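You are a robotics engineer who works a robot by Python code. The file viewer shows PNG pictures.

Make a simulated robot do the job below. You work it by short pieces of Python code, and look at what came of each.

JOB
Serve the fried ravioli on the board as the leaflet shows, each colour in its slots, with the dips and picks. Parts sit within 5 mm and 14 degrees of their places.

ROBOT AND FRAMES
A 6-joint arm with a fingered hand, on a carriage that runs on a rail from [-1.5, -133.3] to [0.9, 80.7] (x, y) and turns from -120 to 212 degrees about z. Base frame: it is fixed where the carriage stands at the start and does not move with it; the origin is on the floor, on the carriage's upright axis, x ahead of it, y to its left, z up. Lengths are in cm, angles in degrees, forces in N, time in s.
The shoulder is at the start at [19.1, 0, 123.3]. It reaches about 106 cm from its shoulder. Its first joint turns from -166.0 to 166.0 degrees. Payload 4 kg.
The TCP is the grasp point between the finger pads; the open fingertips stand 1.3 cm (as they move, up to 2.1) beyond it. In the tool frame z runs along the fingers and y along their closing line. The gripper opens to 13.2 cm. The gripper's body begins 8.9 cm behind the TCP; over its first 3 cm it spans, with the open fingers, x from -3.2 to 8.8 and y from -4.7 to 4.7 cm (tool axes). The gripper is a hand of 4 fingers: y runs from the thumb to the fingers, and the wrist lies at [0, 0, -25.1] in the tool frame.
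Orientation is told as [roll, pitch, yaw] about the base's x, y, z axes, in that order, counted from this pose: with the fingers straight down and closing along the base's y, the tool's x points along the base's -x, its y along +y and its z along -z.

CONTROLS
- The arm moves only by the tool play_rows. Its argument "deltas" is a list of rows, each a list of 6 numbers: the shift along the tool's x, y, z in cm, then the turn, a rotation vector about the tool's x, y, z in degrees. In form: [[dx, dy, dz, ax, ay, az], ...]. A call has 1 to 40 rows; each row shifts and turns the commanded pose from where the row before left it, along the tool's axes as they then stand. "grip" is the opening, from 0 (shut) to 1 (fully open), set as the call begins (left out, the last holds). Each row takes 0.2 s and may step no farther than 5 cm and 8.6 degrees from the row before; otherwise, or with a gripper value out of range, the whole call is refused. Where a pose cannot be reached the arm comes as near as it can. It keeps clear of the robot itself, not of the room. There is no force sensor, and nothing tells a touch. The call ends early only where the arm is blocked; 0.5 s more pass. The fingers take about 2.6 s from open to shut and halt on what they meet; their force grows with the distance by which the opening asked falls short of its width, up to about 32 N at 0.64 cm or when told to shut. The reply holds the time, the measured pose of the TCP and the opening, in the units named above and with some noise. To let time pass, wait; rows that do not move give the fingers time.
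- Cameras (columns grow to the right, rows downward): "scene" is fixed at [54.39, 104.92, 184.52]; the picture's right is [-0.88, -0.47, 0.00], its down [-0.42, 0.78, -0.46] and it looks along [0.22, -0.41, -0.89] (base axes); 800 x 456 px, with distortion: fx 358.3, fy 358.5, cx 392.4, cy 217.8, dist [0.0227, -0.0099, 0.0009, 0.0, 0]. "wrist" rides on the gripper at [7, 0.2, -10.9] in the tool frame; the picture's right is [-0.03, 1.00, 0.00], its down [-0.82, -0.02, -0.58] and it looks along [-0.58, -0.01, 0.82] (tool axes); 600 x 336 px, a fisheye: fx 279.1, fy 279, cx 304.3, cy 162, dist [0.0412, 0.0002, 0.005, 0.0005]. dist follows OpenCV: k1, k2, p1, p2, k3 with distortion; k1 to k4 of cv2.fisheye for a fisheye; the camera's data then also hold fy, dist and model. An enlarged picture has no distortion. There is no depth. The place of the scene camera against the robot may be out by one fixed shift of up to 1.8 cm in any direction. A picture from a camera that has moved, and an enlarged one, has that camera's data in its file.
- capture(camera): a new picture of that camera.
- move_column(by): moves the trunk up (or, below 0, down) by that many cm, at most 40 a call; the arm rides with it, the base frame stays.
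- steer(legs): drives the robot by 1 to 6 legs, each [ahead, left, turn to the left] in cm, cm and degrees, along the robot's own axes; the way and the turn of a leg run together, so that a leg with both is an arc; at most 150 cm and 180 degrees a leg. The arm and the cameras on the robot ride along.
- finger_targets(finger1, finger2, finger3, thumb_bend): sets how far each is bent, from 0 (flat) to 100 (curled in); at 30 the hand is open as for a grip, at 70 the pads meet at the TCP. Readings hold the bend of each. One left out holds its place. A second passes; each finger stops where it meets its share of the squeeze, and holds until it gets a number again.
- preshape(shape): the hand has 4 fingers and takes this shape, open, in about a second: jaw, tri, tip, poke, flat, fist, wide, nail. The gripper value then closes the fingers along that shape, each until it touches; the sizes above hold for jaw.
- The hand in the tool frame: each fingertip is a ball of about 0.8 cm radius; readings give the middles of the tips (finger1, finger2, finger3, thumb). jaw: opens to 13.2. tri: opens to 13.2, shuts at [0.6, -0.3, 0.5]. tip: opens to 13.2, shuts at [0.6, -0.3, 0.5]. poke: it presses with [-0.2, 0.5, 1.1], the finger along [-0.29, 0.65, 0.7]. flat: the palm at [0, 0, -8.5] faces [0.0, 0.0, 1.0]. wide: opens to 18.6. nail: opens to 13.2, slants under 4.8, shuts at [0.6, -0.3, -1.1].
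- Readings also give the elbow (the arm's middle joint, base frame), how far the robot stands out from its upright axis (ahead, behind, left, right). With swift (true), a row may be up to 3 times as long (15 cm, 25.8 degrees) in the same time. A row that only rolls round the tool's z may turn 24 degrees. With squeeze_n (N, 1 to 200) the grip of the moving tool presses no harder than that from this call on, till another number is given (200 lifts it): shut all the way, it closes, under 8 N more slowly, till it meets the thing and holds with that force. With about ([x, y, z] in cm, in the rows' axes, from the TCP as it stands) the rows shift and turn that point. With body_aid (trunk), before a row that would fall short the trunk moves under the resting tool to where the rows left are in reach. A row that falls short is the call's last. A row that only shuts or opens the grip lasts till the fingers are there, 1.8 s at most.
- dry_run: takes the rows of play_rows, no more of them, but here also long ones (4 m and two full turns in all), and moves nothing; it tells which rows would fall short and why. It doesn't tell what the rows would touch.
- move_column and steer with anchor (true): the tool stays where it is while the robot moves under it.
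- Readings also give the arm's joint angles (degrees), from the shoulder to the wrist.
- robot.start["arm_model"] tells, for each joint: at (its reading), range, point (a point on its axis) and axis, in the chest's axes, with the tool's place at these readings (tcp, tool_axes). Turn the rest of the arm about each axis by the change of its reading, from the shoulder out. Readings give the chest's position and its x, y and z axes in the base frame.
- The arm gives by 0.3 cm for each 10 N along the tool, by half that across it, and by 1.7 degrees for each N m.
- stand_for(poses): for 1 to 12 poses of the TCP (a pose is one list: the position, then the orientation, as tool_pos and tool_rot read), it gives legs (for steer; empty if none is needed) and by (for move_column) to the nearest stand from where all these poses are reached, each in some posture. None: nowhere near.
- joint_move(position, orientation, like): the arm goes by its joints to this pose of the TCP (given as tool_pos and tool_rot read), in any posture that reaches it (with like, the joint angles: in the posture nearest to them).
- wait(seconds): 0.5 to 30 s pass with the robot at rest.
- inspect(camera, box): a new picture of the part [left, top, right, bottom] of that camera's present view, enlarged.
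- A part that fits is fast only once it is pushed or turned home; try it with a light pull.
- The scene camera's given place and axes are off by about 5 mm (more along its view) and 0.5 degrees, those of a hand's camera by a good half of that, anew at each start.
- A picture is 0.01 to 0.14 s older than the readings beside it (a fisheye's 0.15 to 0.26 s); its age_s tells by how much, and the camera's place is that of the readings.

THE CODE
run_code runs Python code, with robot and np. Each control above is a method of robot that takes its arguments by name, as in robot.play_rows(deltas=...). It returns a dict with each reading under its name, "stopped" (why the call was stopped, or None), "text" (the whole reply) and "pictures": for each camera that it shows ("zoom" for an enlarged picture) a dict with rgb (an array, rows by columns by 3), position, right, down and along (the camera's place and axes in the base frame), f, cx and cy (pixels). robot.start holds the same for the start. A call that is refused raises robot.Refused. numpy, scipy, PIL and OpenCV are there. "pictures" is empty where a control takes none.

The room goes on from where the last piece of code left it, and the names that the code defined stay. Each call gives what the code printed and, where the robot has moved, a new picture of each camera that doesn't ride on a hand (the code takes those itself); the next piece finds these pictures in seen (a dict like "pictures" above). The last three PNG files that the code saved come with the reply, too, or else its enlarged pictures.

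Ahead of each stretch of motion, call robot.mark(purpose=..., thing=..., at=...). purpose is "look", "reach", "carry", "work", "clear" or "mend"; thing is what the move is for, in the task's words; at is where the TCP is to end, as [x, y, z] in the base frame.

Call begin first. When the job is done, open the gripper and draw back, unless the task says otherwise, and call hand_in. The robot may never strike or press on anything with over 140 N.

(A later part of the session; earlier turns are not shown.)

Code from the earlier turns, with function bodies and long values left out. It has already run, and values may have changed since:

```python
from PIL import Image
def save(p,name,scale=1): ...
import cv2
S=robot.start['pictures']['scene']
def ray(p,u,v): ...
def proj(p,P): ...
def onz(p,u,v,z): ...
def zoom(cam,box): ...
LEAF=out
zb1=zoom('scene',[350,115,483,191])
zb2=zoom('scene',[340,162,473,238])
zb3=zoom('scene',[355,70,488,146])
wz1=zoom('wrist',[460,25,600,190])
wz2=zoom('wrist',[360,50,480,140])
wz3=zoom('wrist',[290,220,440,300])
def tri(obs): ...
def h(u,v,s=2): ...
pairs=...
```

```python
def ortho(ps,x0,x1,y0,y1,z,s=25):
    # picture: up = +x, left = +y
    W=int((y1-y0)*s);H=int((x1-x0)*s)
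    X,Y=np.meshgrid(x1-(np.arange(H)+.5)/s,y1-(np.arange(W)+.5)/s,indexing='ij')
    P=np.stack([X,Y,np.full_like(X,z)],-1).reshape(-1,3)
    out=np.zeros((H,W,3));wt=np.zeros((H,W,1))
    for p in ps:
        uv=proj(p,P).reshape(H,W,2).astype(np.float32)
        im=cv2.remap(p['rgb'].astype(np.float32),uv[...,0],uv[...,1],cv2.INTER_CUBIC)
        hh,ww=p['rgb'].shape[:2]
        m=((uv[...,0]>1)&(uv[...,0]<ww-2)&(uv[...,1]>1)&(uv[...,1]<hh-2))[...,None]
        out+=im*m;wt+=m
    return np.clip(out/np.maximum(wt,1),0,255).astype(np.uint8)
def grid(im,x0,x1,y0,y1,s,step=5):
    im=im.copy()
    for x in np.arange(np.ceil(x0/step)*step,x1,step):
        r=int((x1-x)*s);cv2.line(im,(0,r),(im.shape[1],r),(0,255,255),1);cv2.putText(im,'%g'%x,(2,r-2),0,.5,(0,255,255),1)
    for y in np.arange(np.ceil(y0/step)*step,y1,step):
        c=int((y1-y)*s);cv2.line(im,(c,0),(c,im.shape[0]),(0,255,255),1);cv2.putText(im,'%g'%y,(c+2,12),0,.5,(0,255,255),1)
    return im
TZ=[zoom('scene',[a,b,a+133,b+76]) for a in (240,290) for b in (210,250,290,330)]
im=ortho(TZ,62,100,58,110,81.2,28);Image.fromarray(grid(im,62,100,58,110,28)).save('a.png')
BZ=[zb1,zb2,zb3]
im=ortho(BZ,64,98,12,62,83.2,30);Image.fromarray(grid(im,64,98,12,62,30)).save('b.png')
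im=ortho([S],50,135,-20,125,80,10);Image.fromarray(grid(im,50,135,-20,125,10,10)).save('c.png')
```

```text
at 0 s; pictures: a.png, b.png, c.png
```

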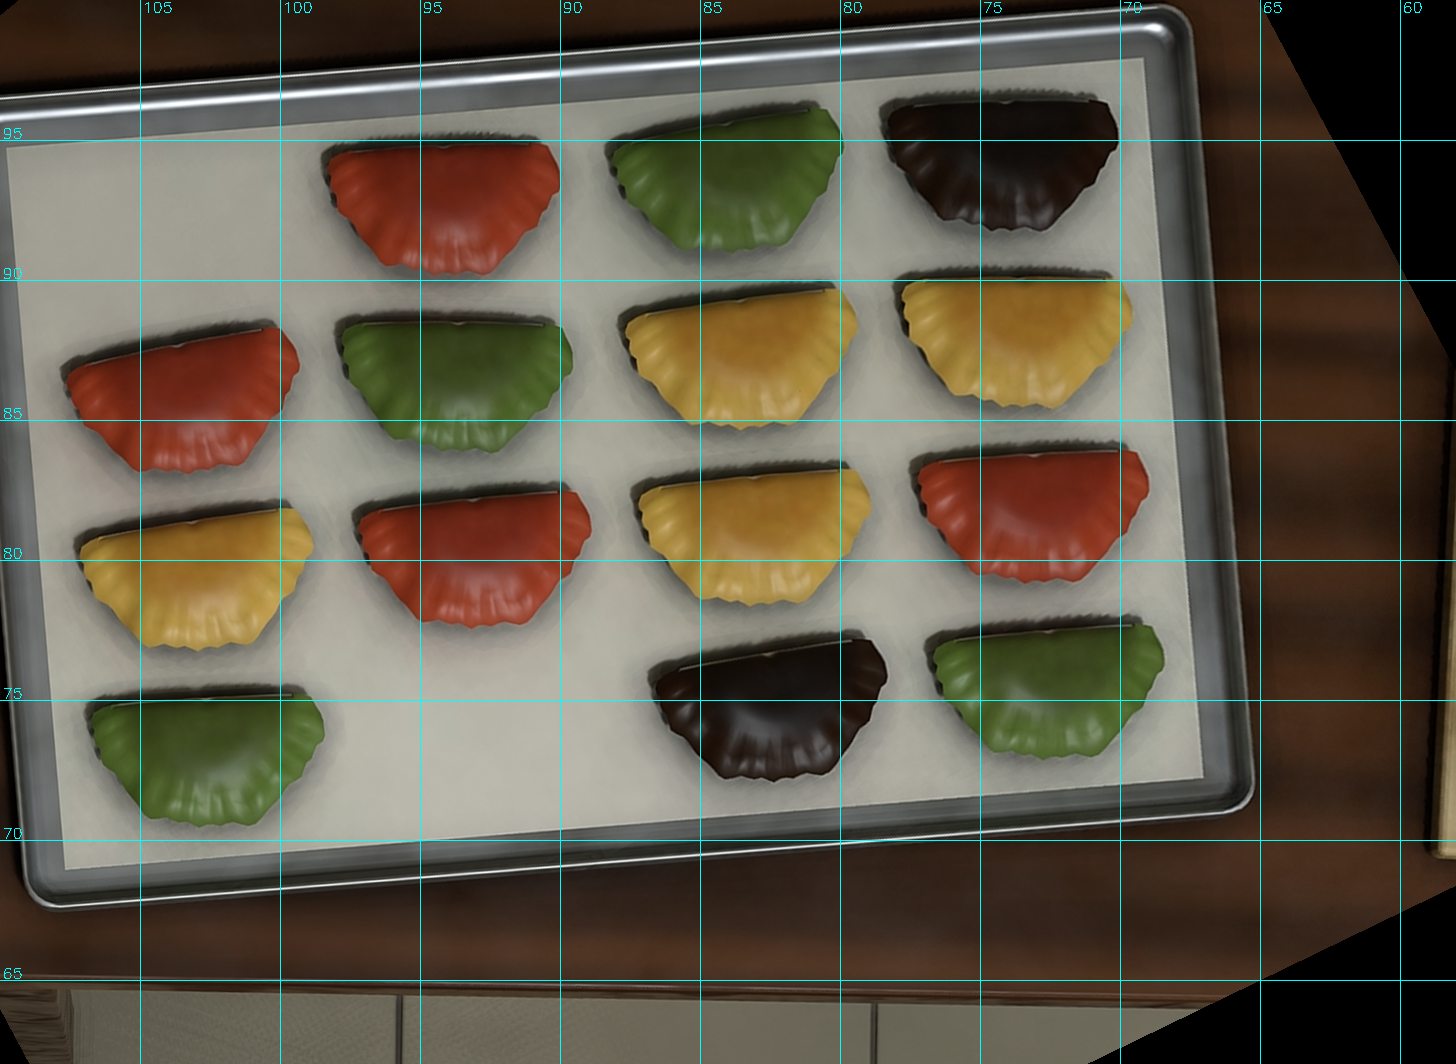

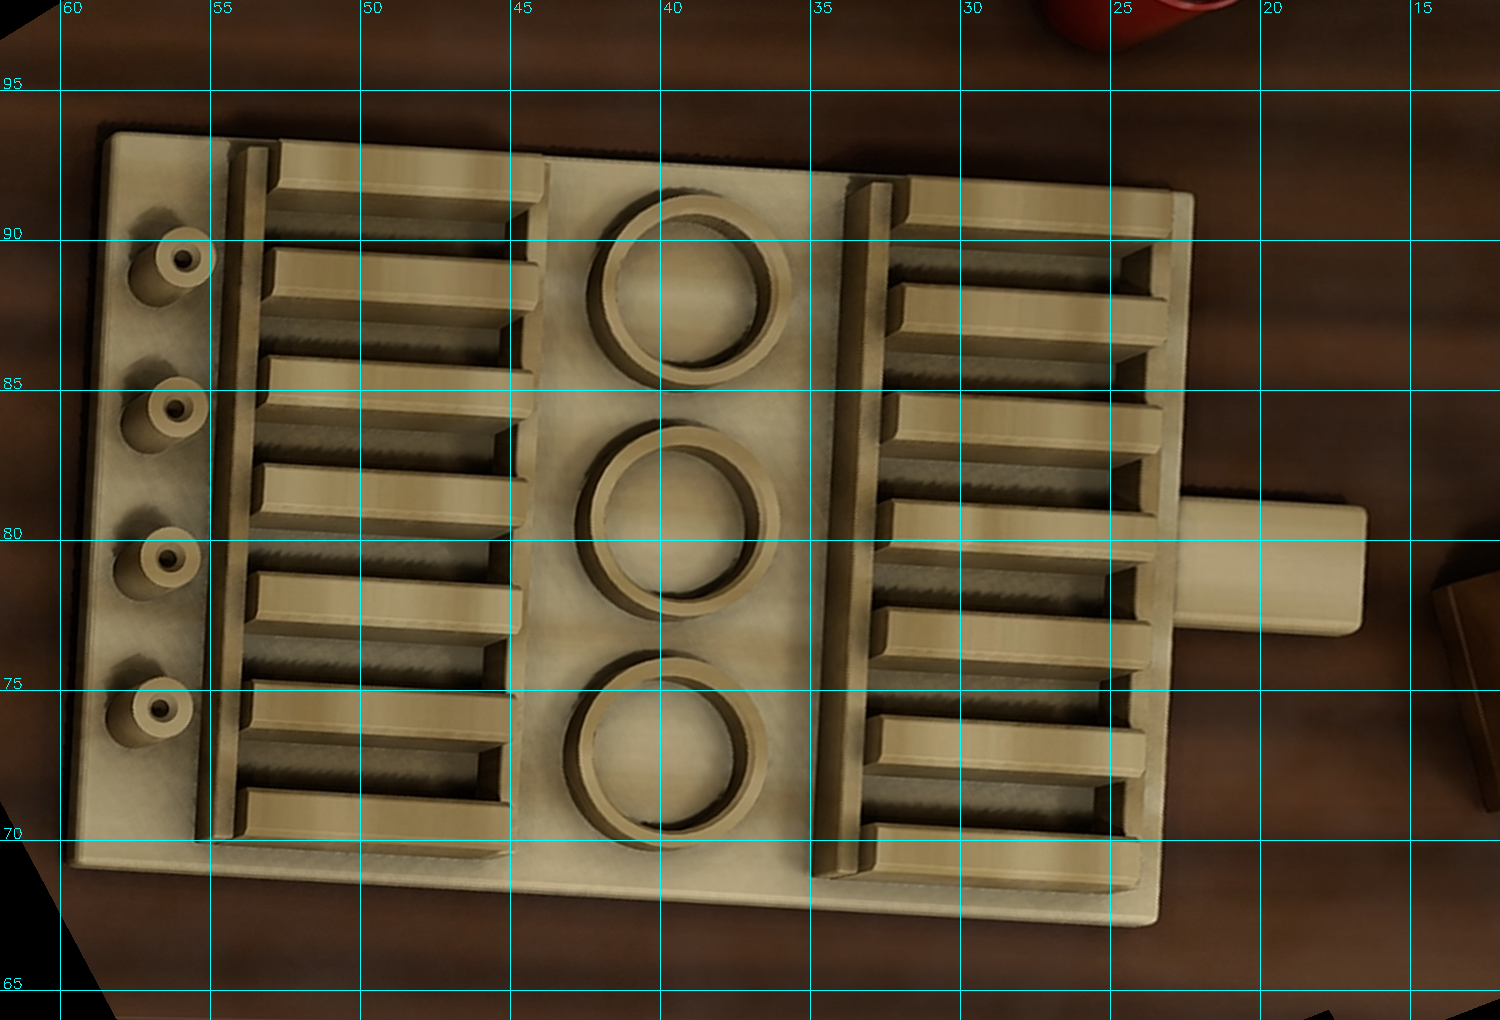

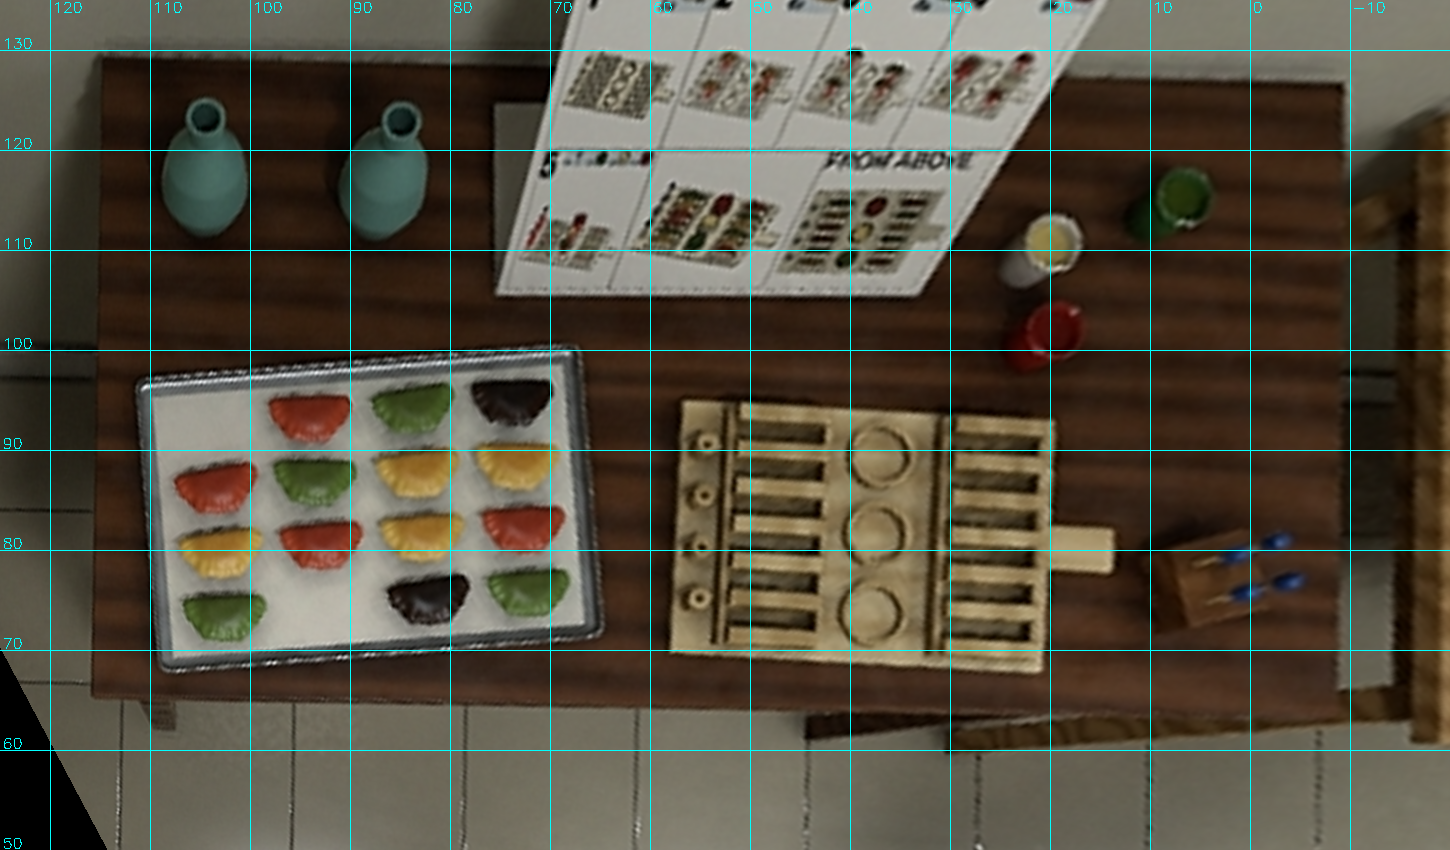

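```python
Image.fromarray(LEAF[770:1110,1060:1630]).resize((1710,1020),Image.LANCZOS).save('a.png')
Image.fromarray(LEAF[740:1090,450:1030]).resize((1740,1050),Image.LANCZOS).save('b.png')
z=zoom('wrist',[570,150,600,200]);print(z['f'],z['rgb'].shape);save(z,'c.png',2)
```

```text
1986.6 (600, 600, 3)
at 0 s; pictures: a.png, b.png, c.png
```

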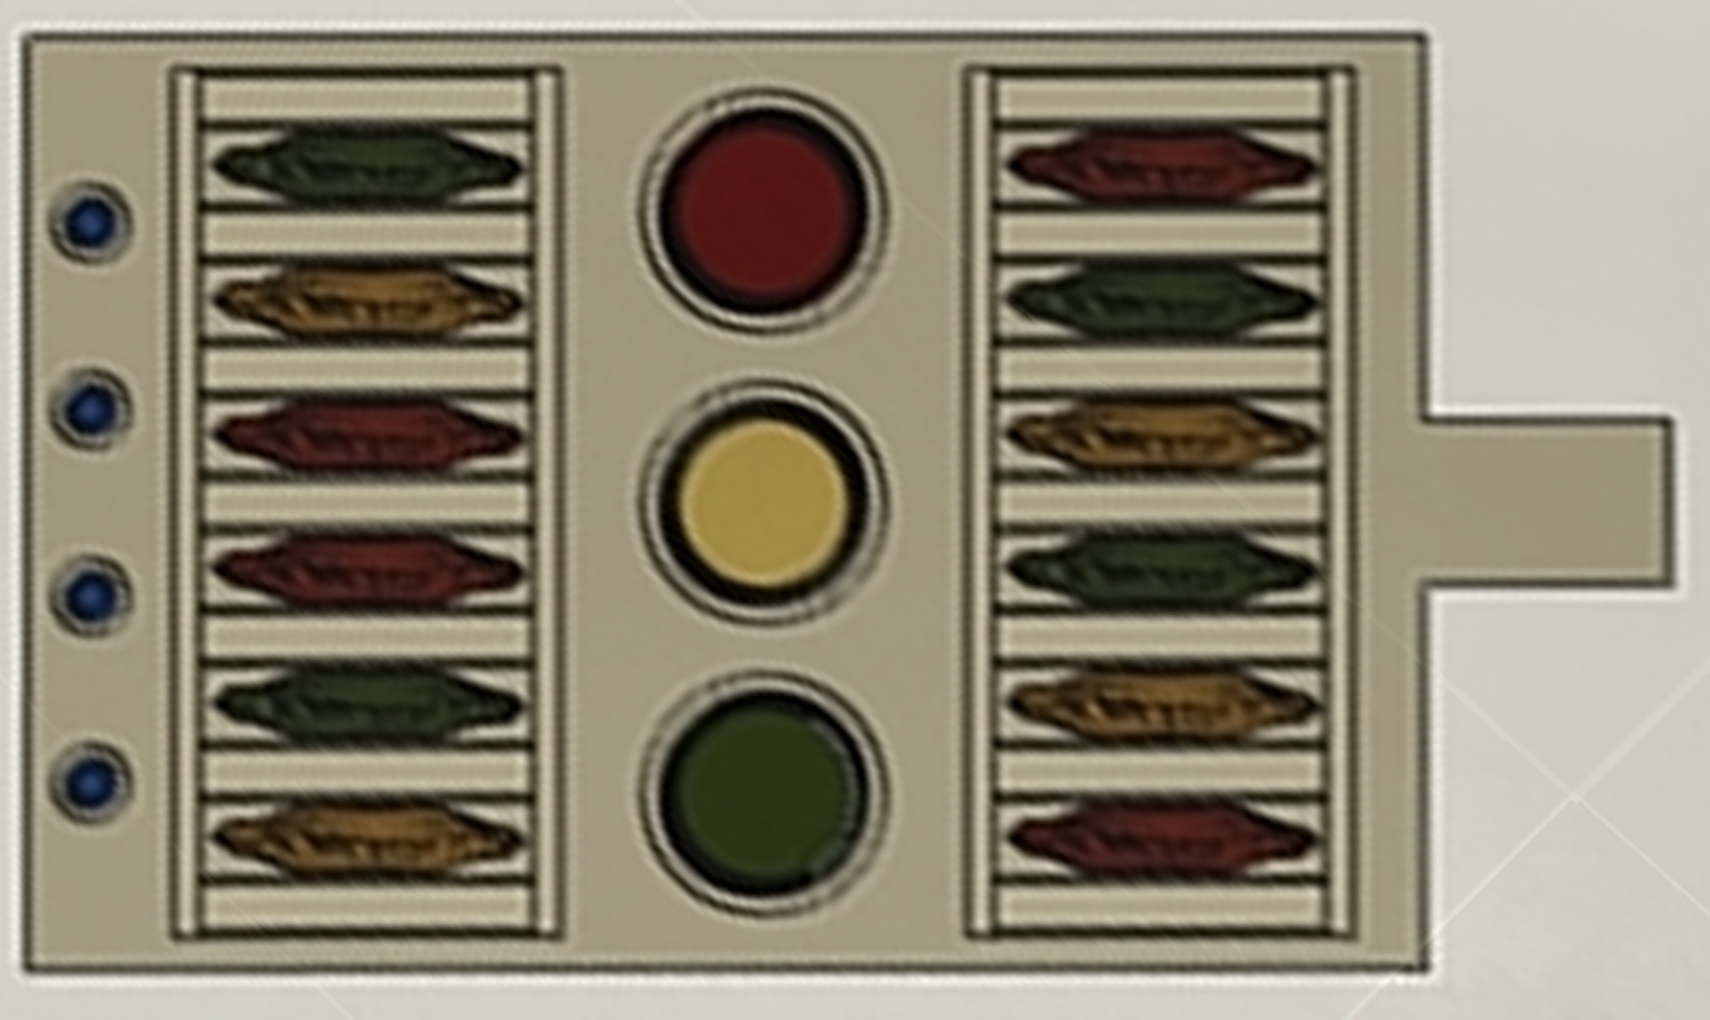

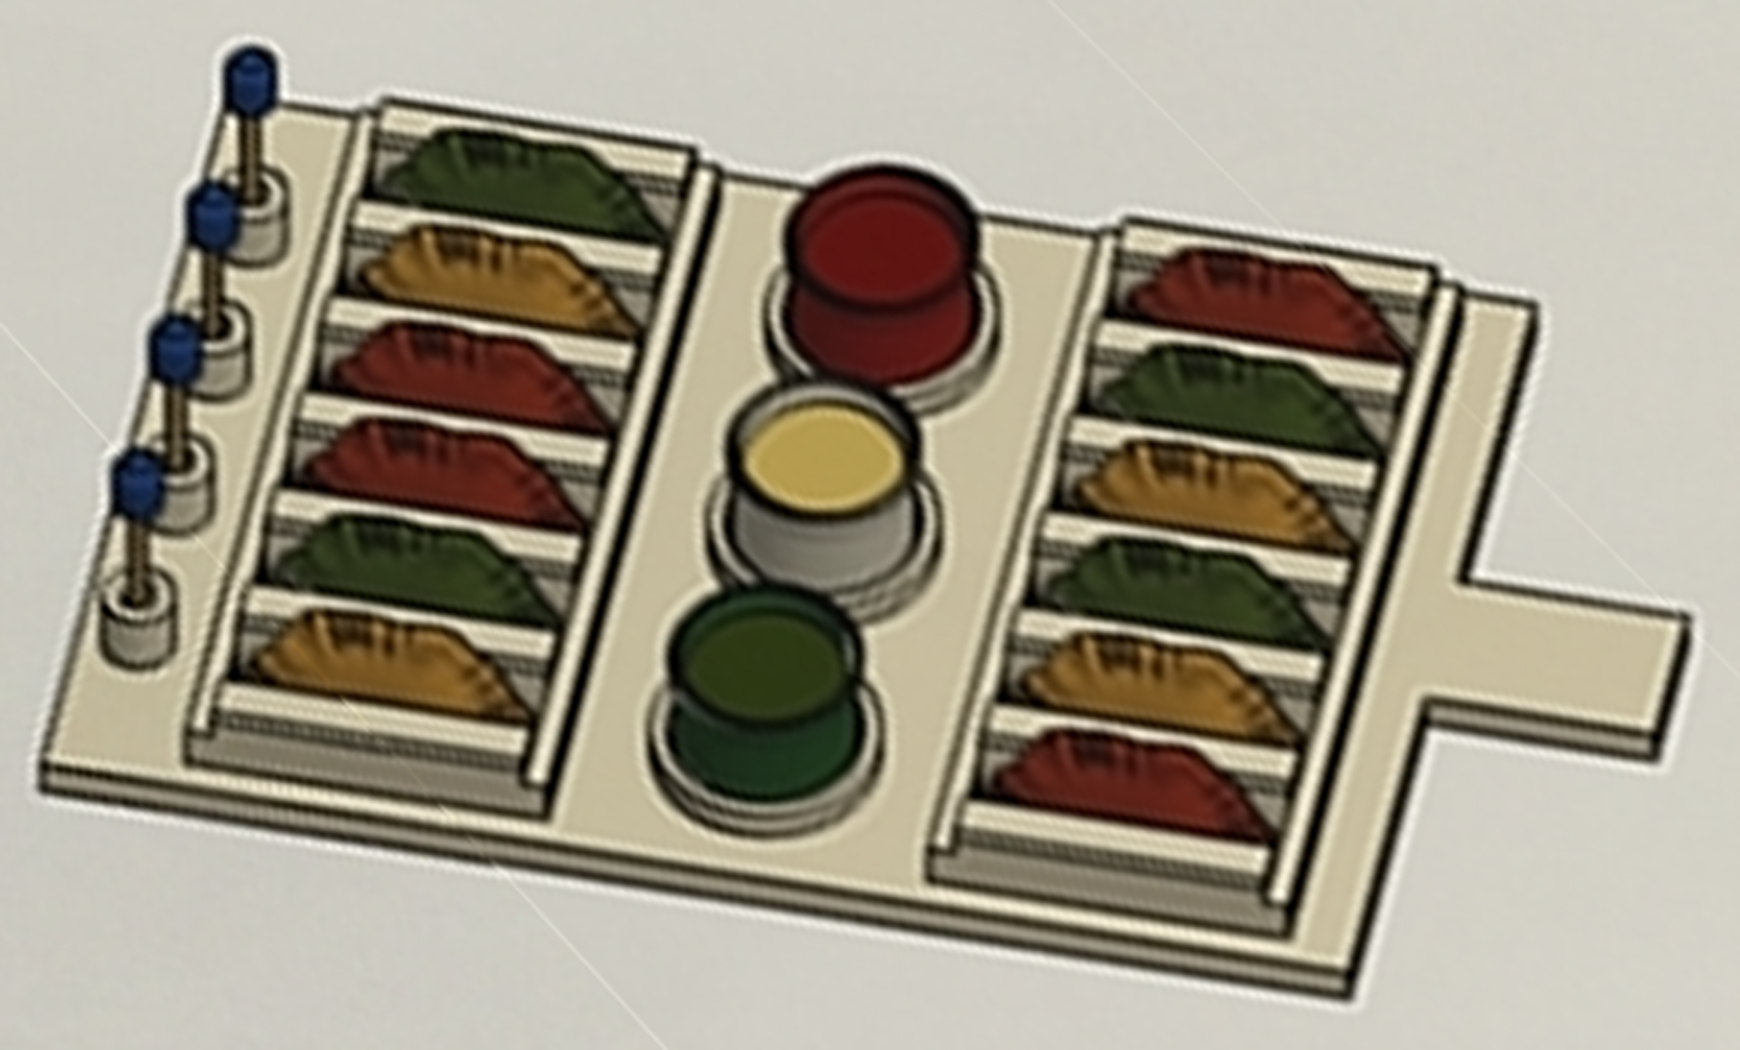

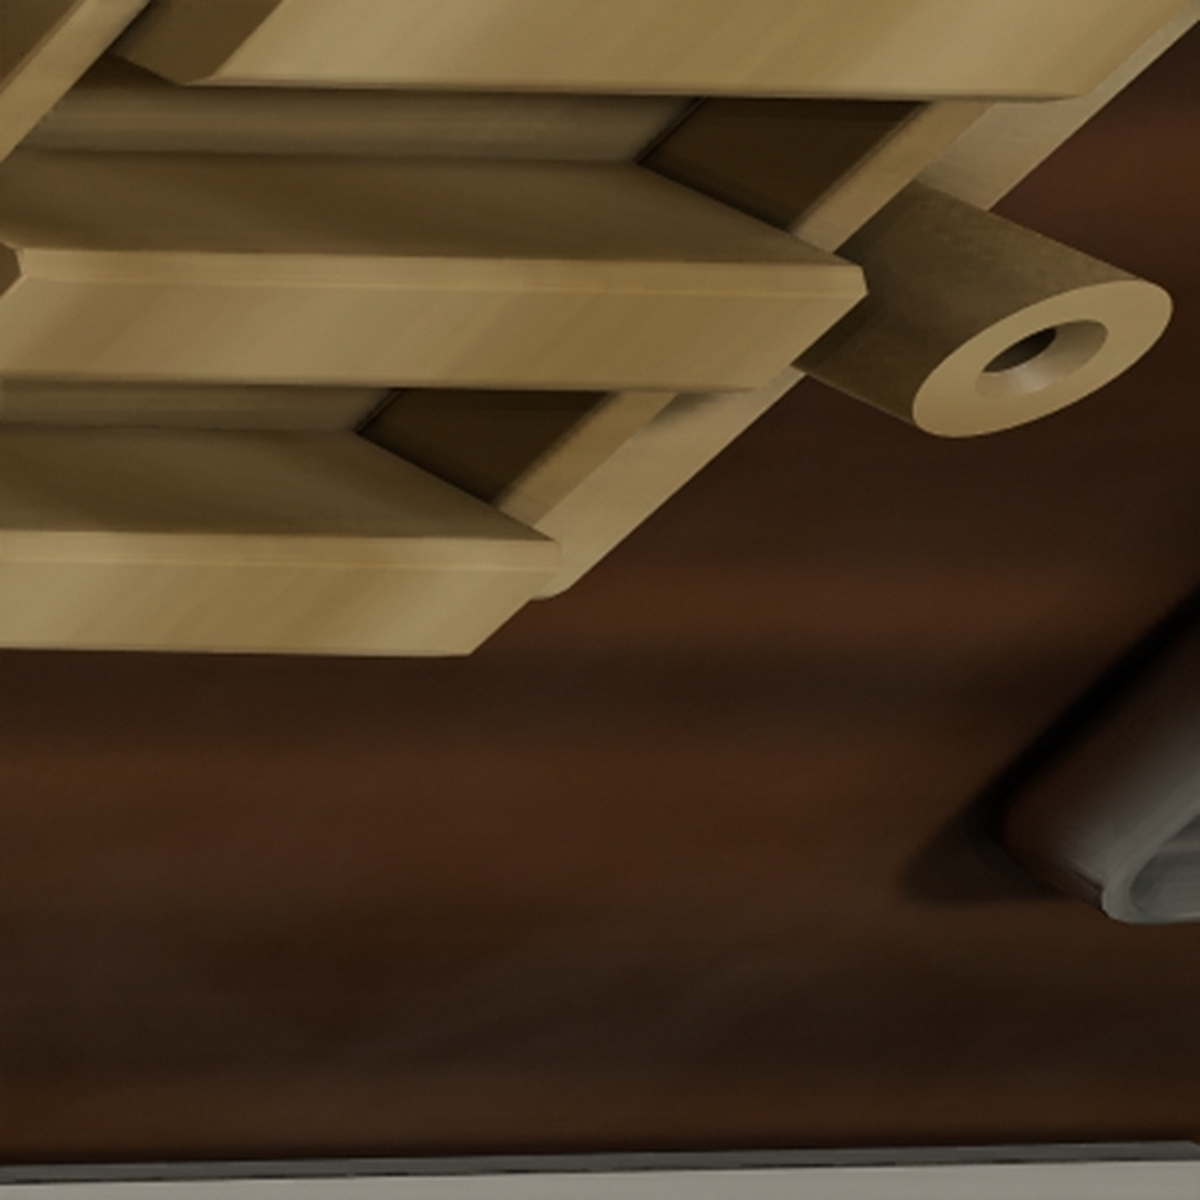

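```python
from scipy.spatial.transform import Rotation as Rot, Slerp
from scipy.optimize import least_squares
AM=robot.start['arm_model']
AT=np.array(AM['at']);PT=np.array(AM['point']);AX=np.array(AM['axis']);RNG=np.array(AM['range'])
R0=np.diag([-1.,1,-1])
def rpy2R(r): return Rot.from_euler('xyz',r,degrees=True).as_matrix()@R0
def R2rpy(R): return Rot.from_matrix(R@R0.T).as_euler('xyz',degrees=True)
def rv(a,deg): return Rot.from_rotvec(np.array(a,float)/np.linalg.norm(a)*np.radians(deg)).as_matrix()
JI=[0,1,3,4,5,6]
def fk(q,pts=False):
    R=np.eye(3);t=np.zeros(3);P=[];A=[]
    for i in JI:
        P.append(R@PT[i]+t);A.append(R@AX[i])
        Ri=rv(AX[i],q[i]-AT[i]);t=t+R@(PT[i]-Ri@PT[i]);R=R@Ri
    p=R@np.array(AM['tcp'])+t;Rt=R@np.array(AM['tool_axes']).T
    return (p,Rt,np.array(P),np.array(A)) if pts else (p,Rt)
def ik(p,R,q0,chest,Rc=np.eye(3),it=60):
    p=Rc.T@(np.array(p)-chest);R=Rc.T@R;q=np.array(q0,float)
    for _ in range(it):
        pp,Rt,P,A=fk(q,True)
        e=np.r_[p-pp,30*Rot.from_matrix(R@Rt.T).as_rotvec()]
        if np.linalg.norm(e)<1e-3:break
        J=np.vstack([np.cross(A,pp-P).T,30*A.T])
        d=np.linalg.solve(J.T@J+0.01*np.eye(6),J.T@e);d*=min(1,0.3/np.abs(d).max())
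        q[JI]+=np.degrees(d)
    return q,np.linalg.norm(e)
def Rtool(tilt,up,yaw=0):
    # fingers point down and toward +x (turned by yaw); up: camera on the upper side
    R=rv([0,0,1],yaw)@rv([0,1,0],-tilt)@R0
    return R@rv([0,0,1],180) if up else R
print(Rtool(35,0),Rtool(55,1))
for cy in (50,60,70):
  for by in (8,0,-40):
    ch=np.array([19.6,cy,123.3+by])
    print('carriage',cy,'by',by)
    for name,t,up,ps in (('pick35',35,0,[(76,72,81.3),(89,73.5,81.3),(94,84,81.3),(86,103,81.3),(74,102,81.3)]),('place55',55,1,[(72,49,84),(90,48,84),(71,28,84),(89,27,84)])):
        s=[]
        for p in ps:
            R=Rtool(t,up);q,e=ik(p,R,[0,40,0,90,60,-30,-90+180*up],ch)
            s.append('%4.0f/%4.0f%s'%(abs(q[5]),q[3],'' if e<.05 else '!'))
        print('  ',name,*s)
```

```text
[[-0.82  0.    0.57]
 [ 0.    1.    0.  ]
 [-0.57  0.   -0.82]] [[ 0.57  0.    0.82]
 [ 0.   -1.    0.  ]
 [ 0.82  0.   -0.57]]
carriage 50 by 8
   pick35   33/ 104   17/  80   18/  54   37/  25   28/  65
   place55   77/ 122   50/  96   66/ 115   45/  88
carriage 50 by 0
   pick35   30/ 111   16/  87   18/  64   34/  44   29/  73
   place55   75/ 131   47/ 104   64/ 123   43/  96
carriage 50 by -40
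   pick35   24/ 113   30/  89   41/  66   57/  47   49/  76
   place55   17/ 140    8/ 111   30/ 131   21/ 103
carriage 60 by 8
   pick35   38/ 110   20/  87   13/  68   22/  59   26/  84
   place55   74/ 120   48/  93   57/ 105   40/  77
carriage 60 by 0
   pick35   35/ 117   17/  94   12/  76   23/  68   25/  91
   place55   71/ 129   46/ 101   55/ 113   39/  86
carriage 60 by -40
   pick35   17/ 119   24/  96   33/  78   44/  71   40/  93
   place55   21/ 137   13/ 108   36/ 120   28/  93
carriage 70 by 8
   pick35   41/ 112   21/  90   12/  75   19/  75   29/  97
   place55   66/ 114   44/  87   50/  92   36/  61
carriage 70 by 0
   pick35   37/ 120   18/  97   11/  83   18/  83   27/ 104
   place55   63/ 123   42/  95   49/ 100   36/  72
carriage 70 by -40
   pick35   13/ 122   21/  99   28/  85   35/  85   32/ 106
   place55   28/ 130   19/ 102   42/ 107   35/  79
at 0 s; pictures: none, as the robot has not moved
```

```python
robot.mark(purpose='reach',thing='yellow ravioli',at=[81,83,81.3])
r=robot.preshape(shape='tip');print(r['text'])
ST=r
w=robot.capture(camera='wrist')['pictures']['wrist'];save(w,'a.png',2)
save(zoom('scene',[470,0,603,76]),'b.png',1.5)
```

```text
time: 0.9
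tool_pos: [70.83, -8.3, 106.38]
tool_rot: [0.0, 0.0, 0.0]
opening: 13.17
shape: tip
bend: [30.0, 30.0, 30.0, 30.0]
fingertips: [[1.79, 7.42, 0.56], [-1.85, 7.41, 0.45], [-1.79, -7.43, 0.55], [1.78, -7.3, 0.54]]
joint angles: [9.2, 30.9, 0.0, 109.1, 0.0, 40.1, -99.2]
elbow: [44.03, -4.12, 157.53]
trunk travel left (down, up): [-54.8, 8.1]
robot x, y, heading: [-0.05, 0.03, -0.1]
stands out: [76.4, 30.0, 103.8, 156.4]
chest position: [19.03, -0.06, 123.34]
chest axes: [[1.0, 0.0, 0.0], [0.0, 1.0, 0.0], [0.0, 0.0, 1.0]]
at 1 s; pictures: scene, a.png, b.png
```

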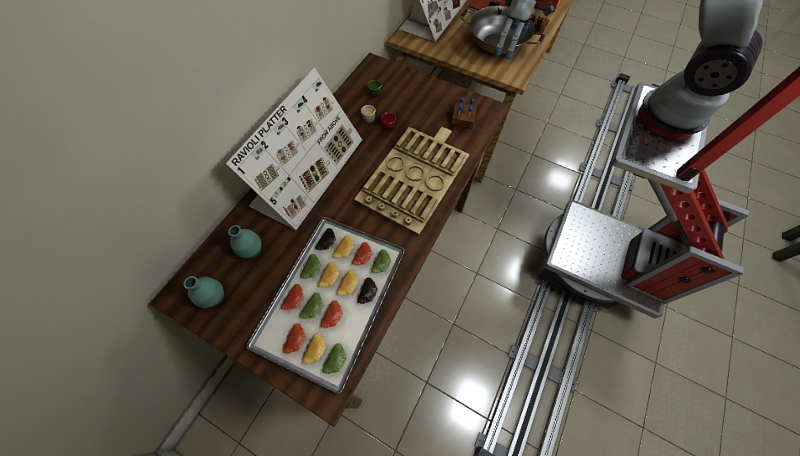

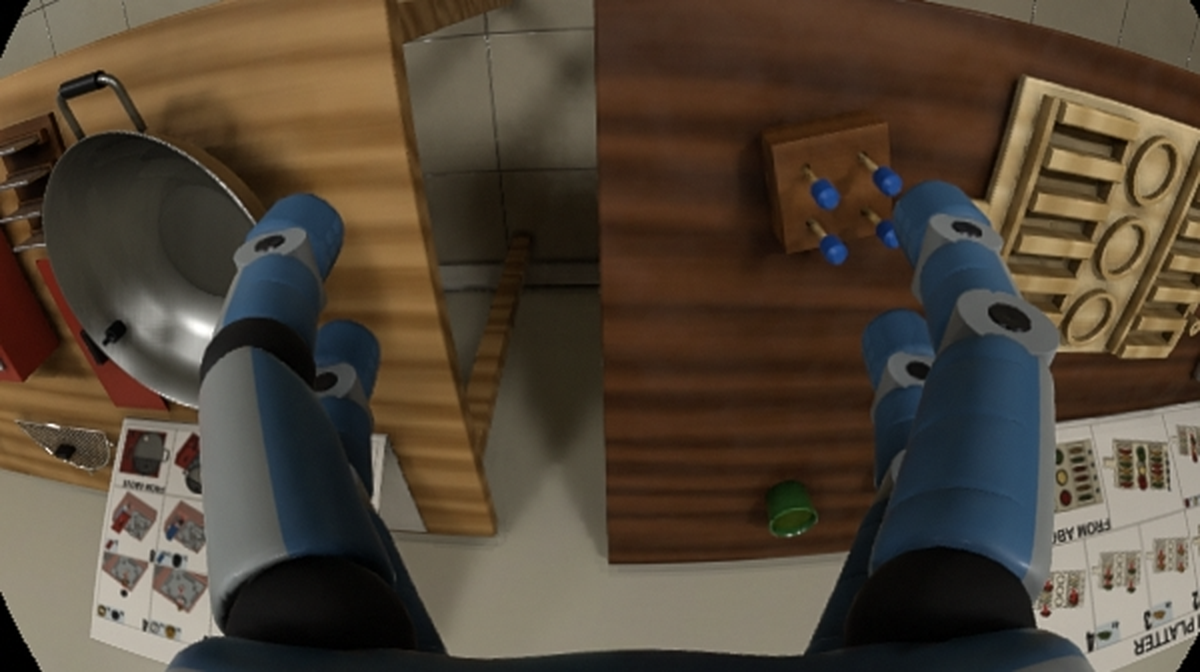

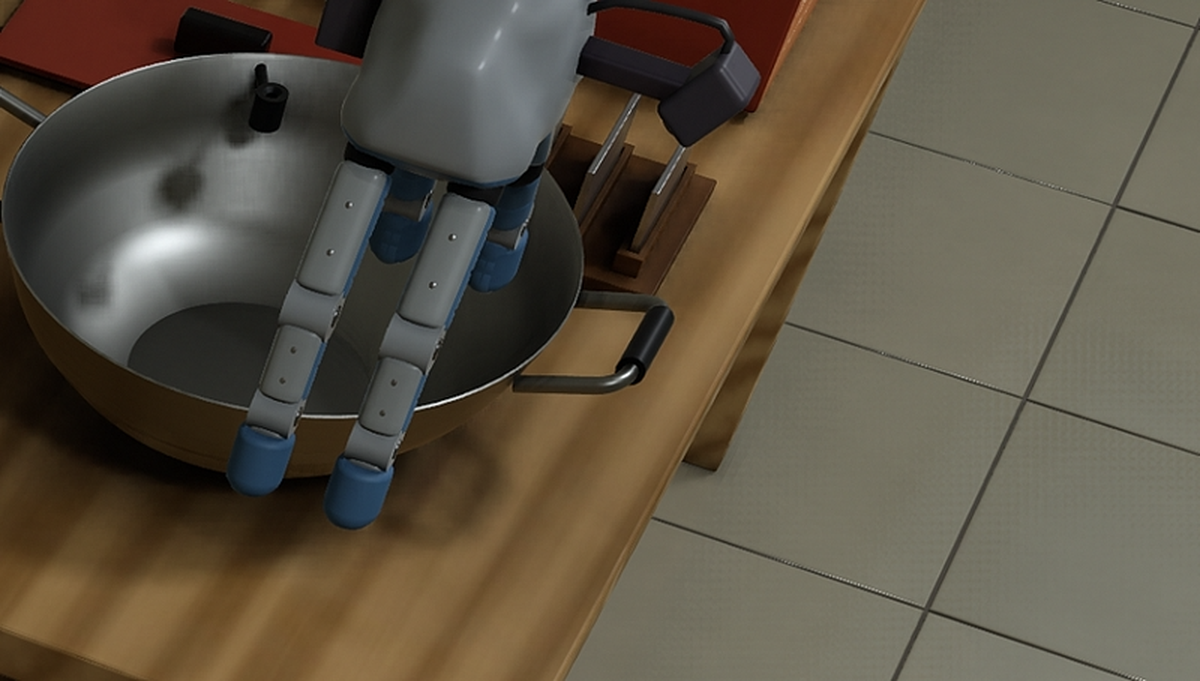

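```python
def sols(p,R,ch):
    q,e=ik(p,R,[0,40,0,90,30,-30,0],ch,it=150)
    if q[5]>0: q[5]*=-1;q[4]+=180;q[6]+=180
    q=(q+180)%360-180
    return q,e
picks=[(76,72,81.3),(89,73.5,81.3),(94,84,81.3),(94,94,81.3),(86,103,81.3),(74,102,81.3)]
places=[(72,49,84),(90,48,84),(71,28,84),(89,27,84)]
for cy in (55,65,75):
  for by in (8,0):
    ch=np.array([19.6,cy,123.3+by])
    print('carriage',cy,'by',by)
    for name,t,up,ps,yaw in (('R1pick35',35,0,picks,4),('R1place55',55,1,places,-3),('R2pick58',58,1,picks,4),('R2place32',32,0,places,-3)):
        s=[]
        for p in ps:
            q,e=sols(p,Rtool(t,up,yaw),ch)
            s.append('[%4.0f %4.0f %4.0f %4.0f]%s'%(q[3],q[4],q[5],q[6],'' if e<.05 else '!'))
        print('  %-10s'%name,*s)
```

```text
carriage 55 by 8
  R1pick35   [ 108   16  -36  -89] [  84   26  -18 -104] [  63   87  -12 -160] [  46  126  -20  167] [  50  119  -24 -179] [  77   83  -24 -133]
  R1place55  [ 122   -5  -77   88] [  95   -4  -49   91] [ 111  -34  -62   84] [  84  -32  -42   99]
  R2pick58   [ 109   18  -70   94] [  89   17  -51   88] [  70   32  -39   77] [  55   52  -34   61] [  56   64  -39   57] [  78   59  -49   75]
  R2place32  [ 120   -4  -40  -91] [  88   -7  -14  -86] [ 109  -33  -30  -88] [  77  -73  -12  -37]
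carriage 55 by 0
  R1pick35   [ 115   18  -33  -91] [  92   30  -16 -108] [  72   94  -12 -166] [  57  125  -19  167] [  60  119  -24 -179] [  85   88  -24 -138]
  R1place55  [ 131   -5  -74   88] [ 103   -4  -47   91] [ 120  -35  -60   85] [  93  -33  -41  101]
  R2pick58   [ 119   18  -68   94] [  98   17  -50   87] [  80   32  -39   77] [  67   51  -34   62] [  68   64  -39   58] [  88   60  -49   74]
  R2place32  [ 127   -4  -35  -90] [  95  -10  -10  -83] [ 115  -38  -27  -83] [  84  -86  -12  -24]
carriage 65 by 8
  R1pick35   [ 112    4  -40  -89] [  89    6  -20  -93] [  73   42  -11 -121] [  63   87  -12 -160] [  70   82  -18 -145] [  92   52  -26 -107]
  R1place55  [ 118  -19  -71   83] [  91  -17  -46   93] [ 100  -47  -54   91] [  72  -49  -37  112]
  R2pick58   [ 113    4  -75   91] [  93    4  -55   90] [  79   18  -44   85] [  70   32  -39   77] [  74   44  -44   75] [  93   44  -56   87]
  R2place32  [ 116  -16  -36  -92] [  84  -35  -12  -67] [  98  -56  -24  -72] [  64 -113  -17   -3]
carriage 65 by 0
  R1pick35   [ 119    4  -36  -90] [  96    7  -18  -94] [  81   49  -10 -129] [  72   94  -12 -166] [  78   87  -17 -150] [  99   57  -25 -112]
  R1place55  [ 127  -19  -69   84] [  99  -17  -44   94] [ 108  -48  -52   94] [  81  -51  -36  113]
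  R2pick58   [ 122    4  -73   91] [ 102    5  -54   90] [  89   18  -43   85] [  80   32  -39   77] [  84   45  -44   75] [ 103   45  -55   86]
  R2place32  [ 123  -18  -32  -90] [  91  -46  -10  -56] [ 104  -64  -23  -64] [  71 -119  -18    3]
carriage 75 by 8
  R1pick35   [ 112   -8  -40  -91] [  90  -10  -21  -86] [  78   10  -13  -96] [  73   42  -11 -121] [  82   46  -19 -114] [ 103   31  -33  -93]
  R1place55  [ 111  -32  -62   84] [  83  -31  -42   99] [  85  -62  -48  105] [  53  -73  -34  134]
  R2pick58   [ 113  -10  -75   87] [  94   -8  -56   90] [  84    5  -47   89] [  79   18  -44   85] [  86   29  -50   85] [ 104   31  -64   94]
  R2place32  [ 109  -32  -30  -88] [  76  -75  -12  -34] [  83  -89  -23  -44] [  40 -139  -29   20]
carriage 75 by 0
  R1pick35   [ 120   -9  -37  -90] [  97  -12  -18  -84] [  86   12  -10  -98] [  81   49  -10 -129] [  90   51  -17 -121] [ 111   34  -30  -96]
  R1place55  [ 119  -33  -60   86] [  92  -32  -40  101] [  94  -64  -47  107] [  64  -73  -34  133]
  R2pick58   [ 123  -10  -73   87] [ 103   -8  -54   91] [  93    5  -46   89] [  89   18  -43   85] [  96   30  -49   84] [ 114   32  -63   94]
  R2place32  [ 115  -37  -26  -82] [  83  -89  -11  -20] [  89  -96  -23  -36] [  52 -138  -29   19]
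at 1 s; pictures: none, as the robot has not moved
```

```python
robot.mark(purpose='reach',thing='yellow ravioli',at=[71.6,59.7,106.4])
r=robot.steer(legs=[[0.65,68,0]]);print(r['text']);ST=r
w1=robot.capture(camera='wrist')['pictures']['wrist'];save(w1,'a.png',2.5)
print({k:v for k,v in w1.items() if k!='rgb'})
```

```text
time: 4.8
tool_pos: [71.56, 61.57, 106.39]
tool_rot: [0.0, 0.0, 0.1]
opening: 13.17
shape: tip
bend: [30.0, 30.0, 30.0, 30.0]
fingertips: [[1.79, 7.42, 0.56], [-1.85, 7.41, 0.45], [-1.79, -7.43, 0.55], [1.78, -7.3, 0.54]]
joint angles: [9.2, 30.9, 0.0, 109.1, 0.0, 40.1, -99.2]
elbow: [44.46, 65.64, 157.48]
trunk travel left (down, up): [-54.8, 8.1]
robot x, y, heading: [0.43, 70.05, 0.4]
stands out: [76.4, 30.0, 34.0, 226.3]
chest position: [19.87, 69.83, 123.35]
chest axes: [[1.0, 0.0013, 0.0], [-0.0013, 1.0, 0.0], [0.0, 0.0, 1.0]]
{'position': array([ 64.6 ,  61.58, 116.97]), 'right': array([0.02, 1.  , 0.  ]), 'down': array([ 0.82, -0.02,  0.58]), 'along': array([ 0.58, -0.01, -0.82]), 'f': 279.1, 'cx': 304.3, 'cy': 162.0, 'fy': 279.0, 'dist': array([0.04, 0.  , 0.01, 0.  ]), 'model': 'fisheye', 'age_s': 0.206}
at 5 s; pictures: scene, a.png
```

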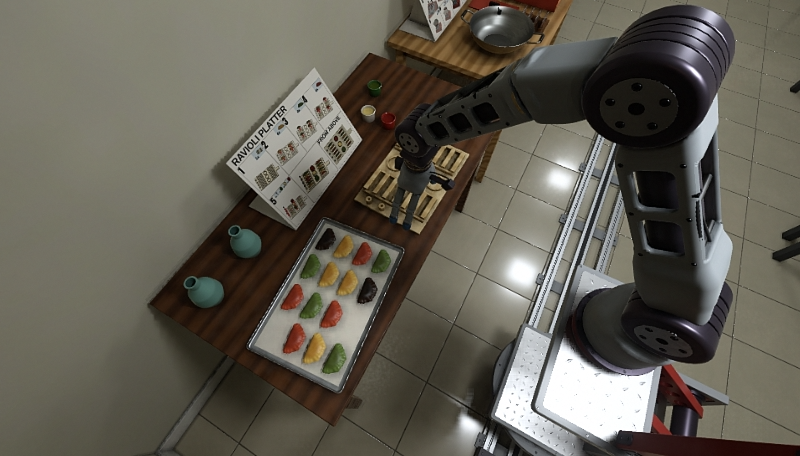

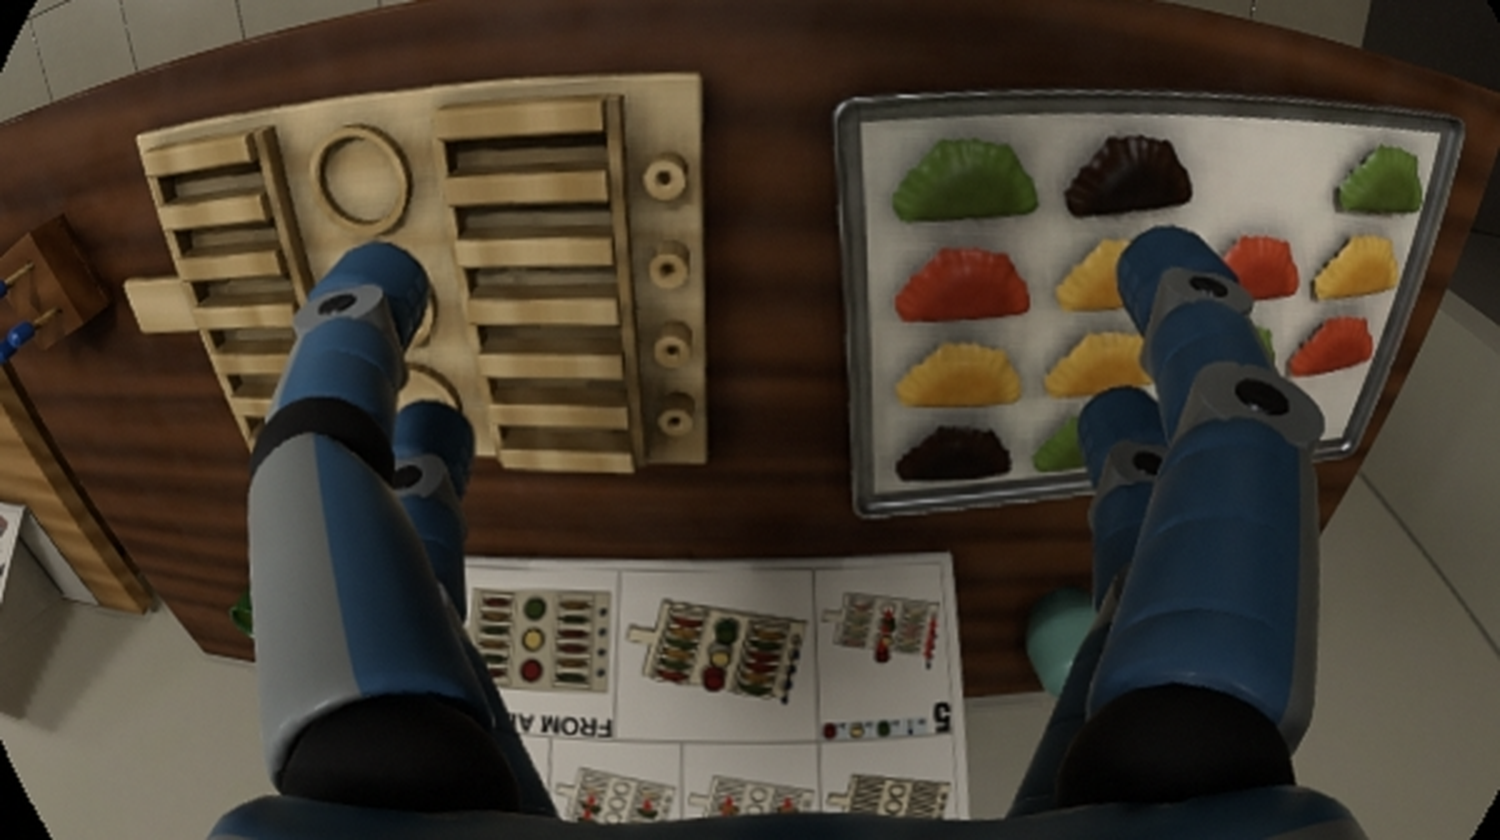

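```python
w1a=zoom('wrist',[170,25,290,195]);w1b=zoom('wrist',[330,35,490,200]);w1c=zoom('wrist',[350,45,425,135]);w1d=zoom('wrist',[45,40,175,150]);w1e=zoom('wrist',[480,40,595,160])
w1f=zoom('wrist',[200,25,290,110]);w1g=zoom('wrist',[200,105,290,195])
save(w1a,'a.png',2);save(w1c,'b.png',2);save(w1e,'c.png',2)
```

```text
at 5 s; pictures: a.png, b.png, c.png
```

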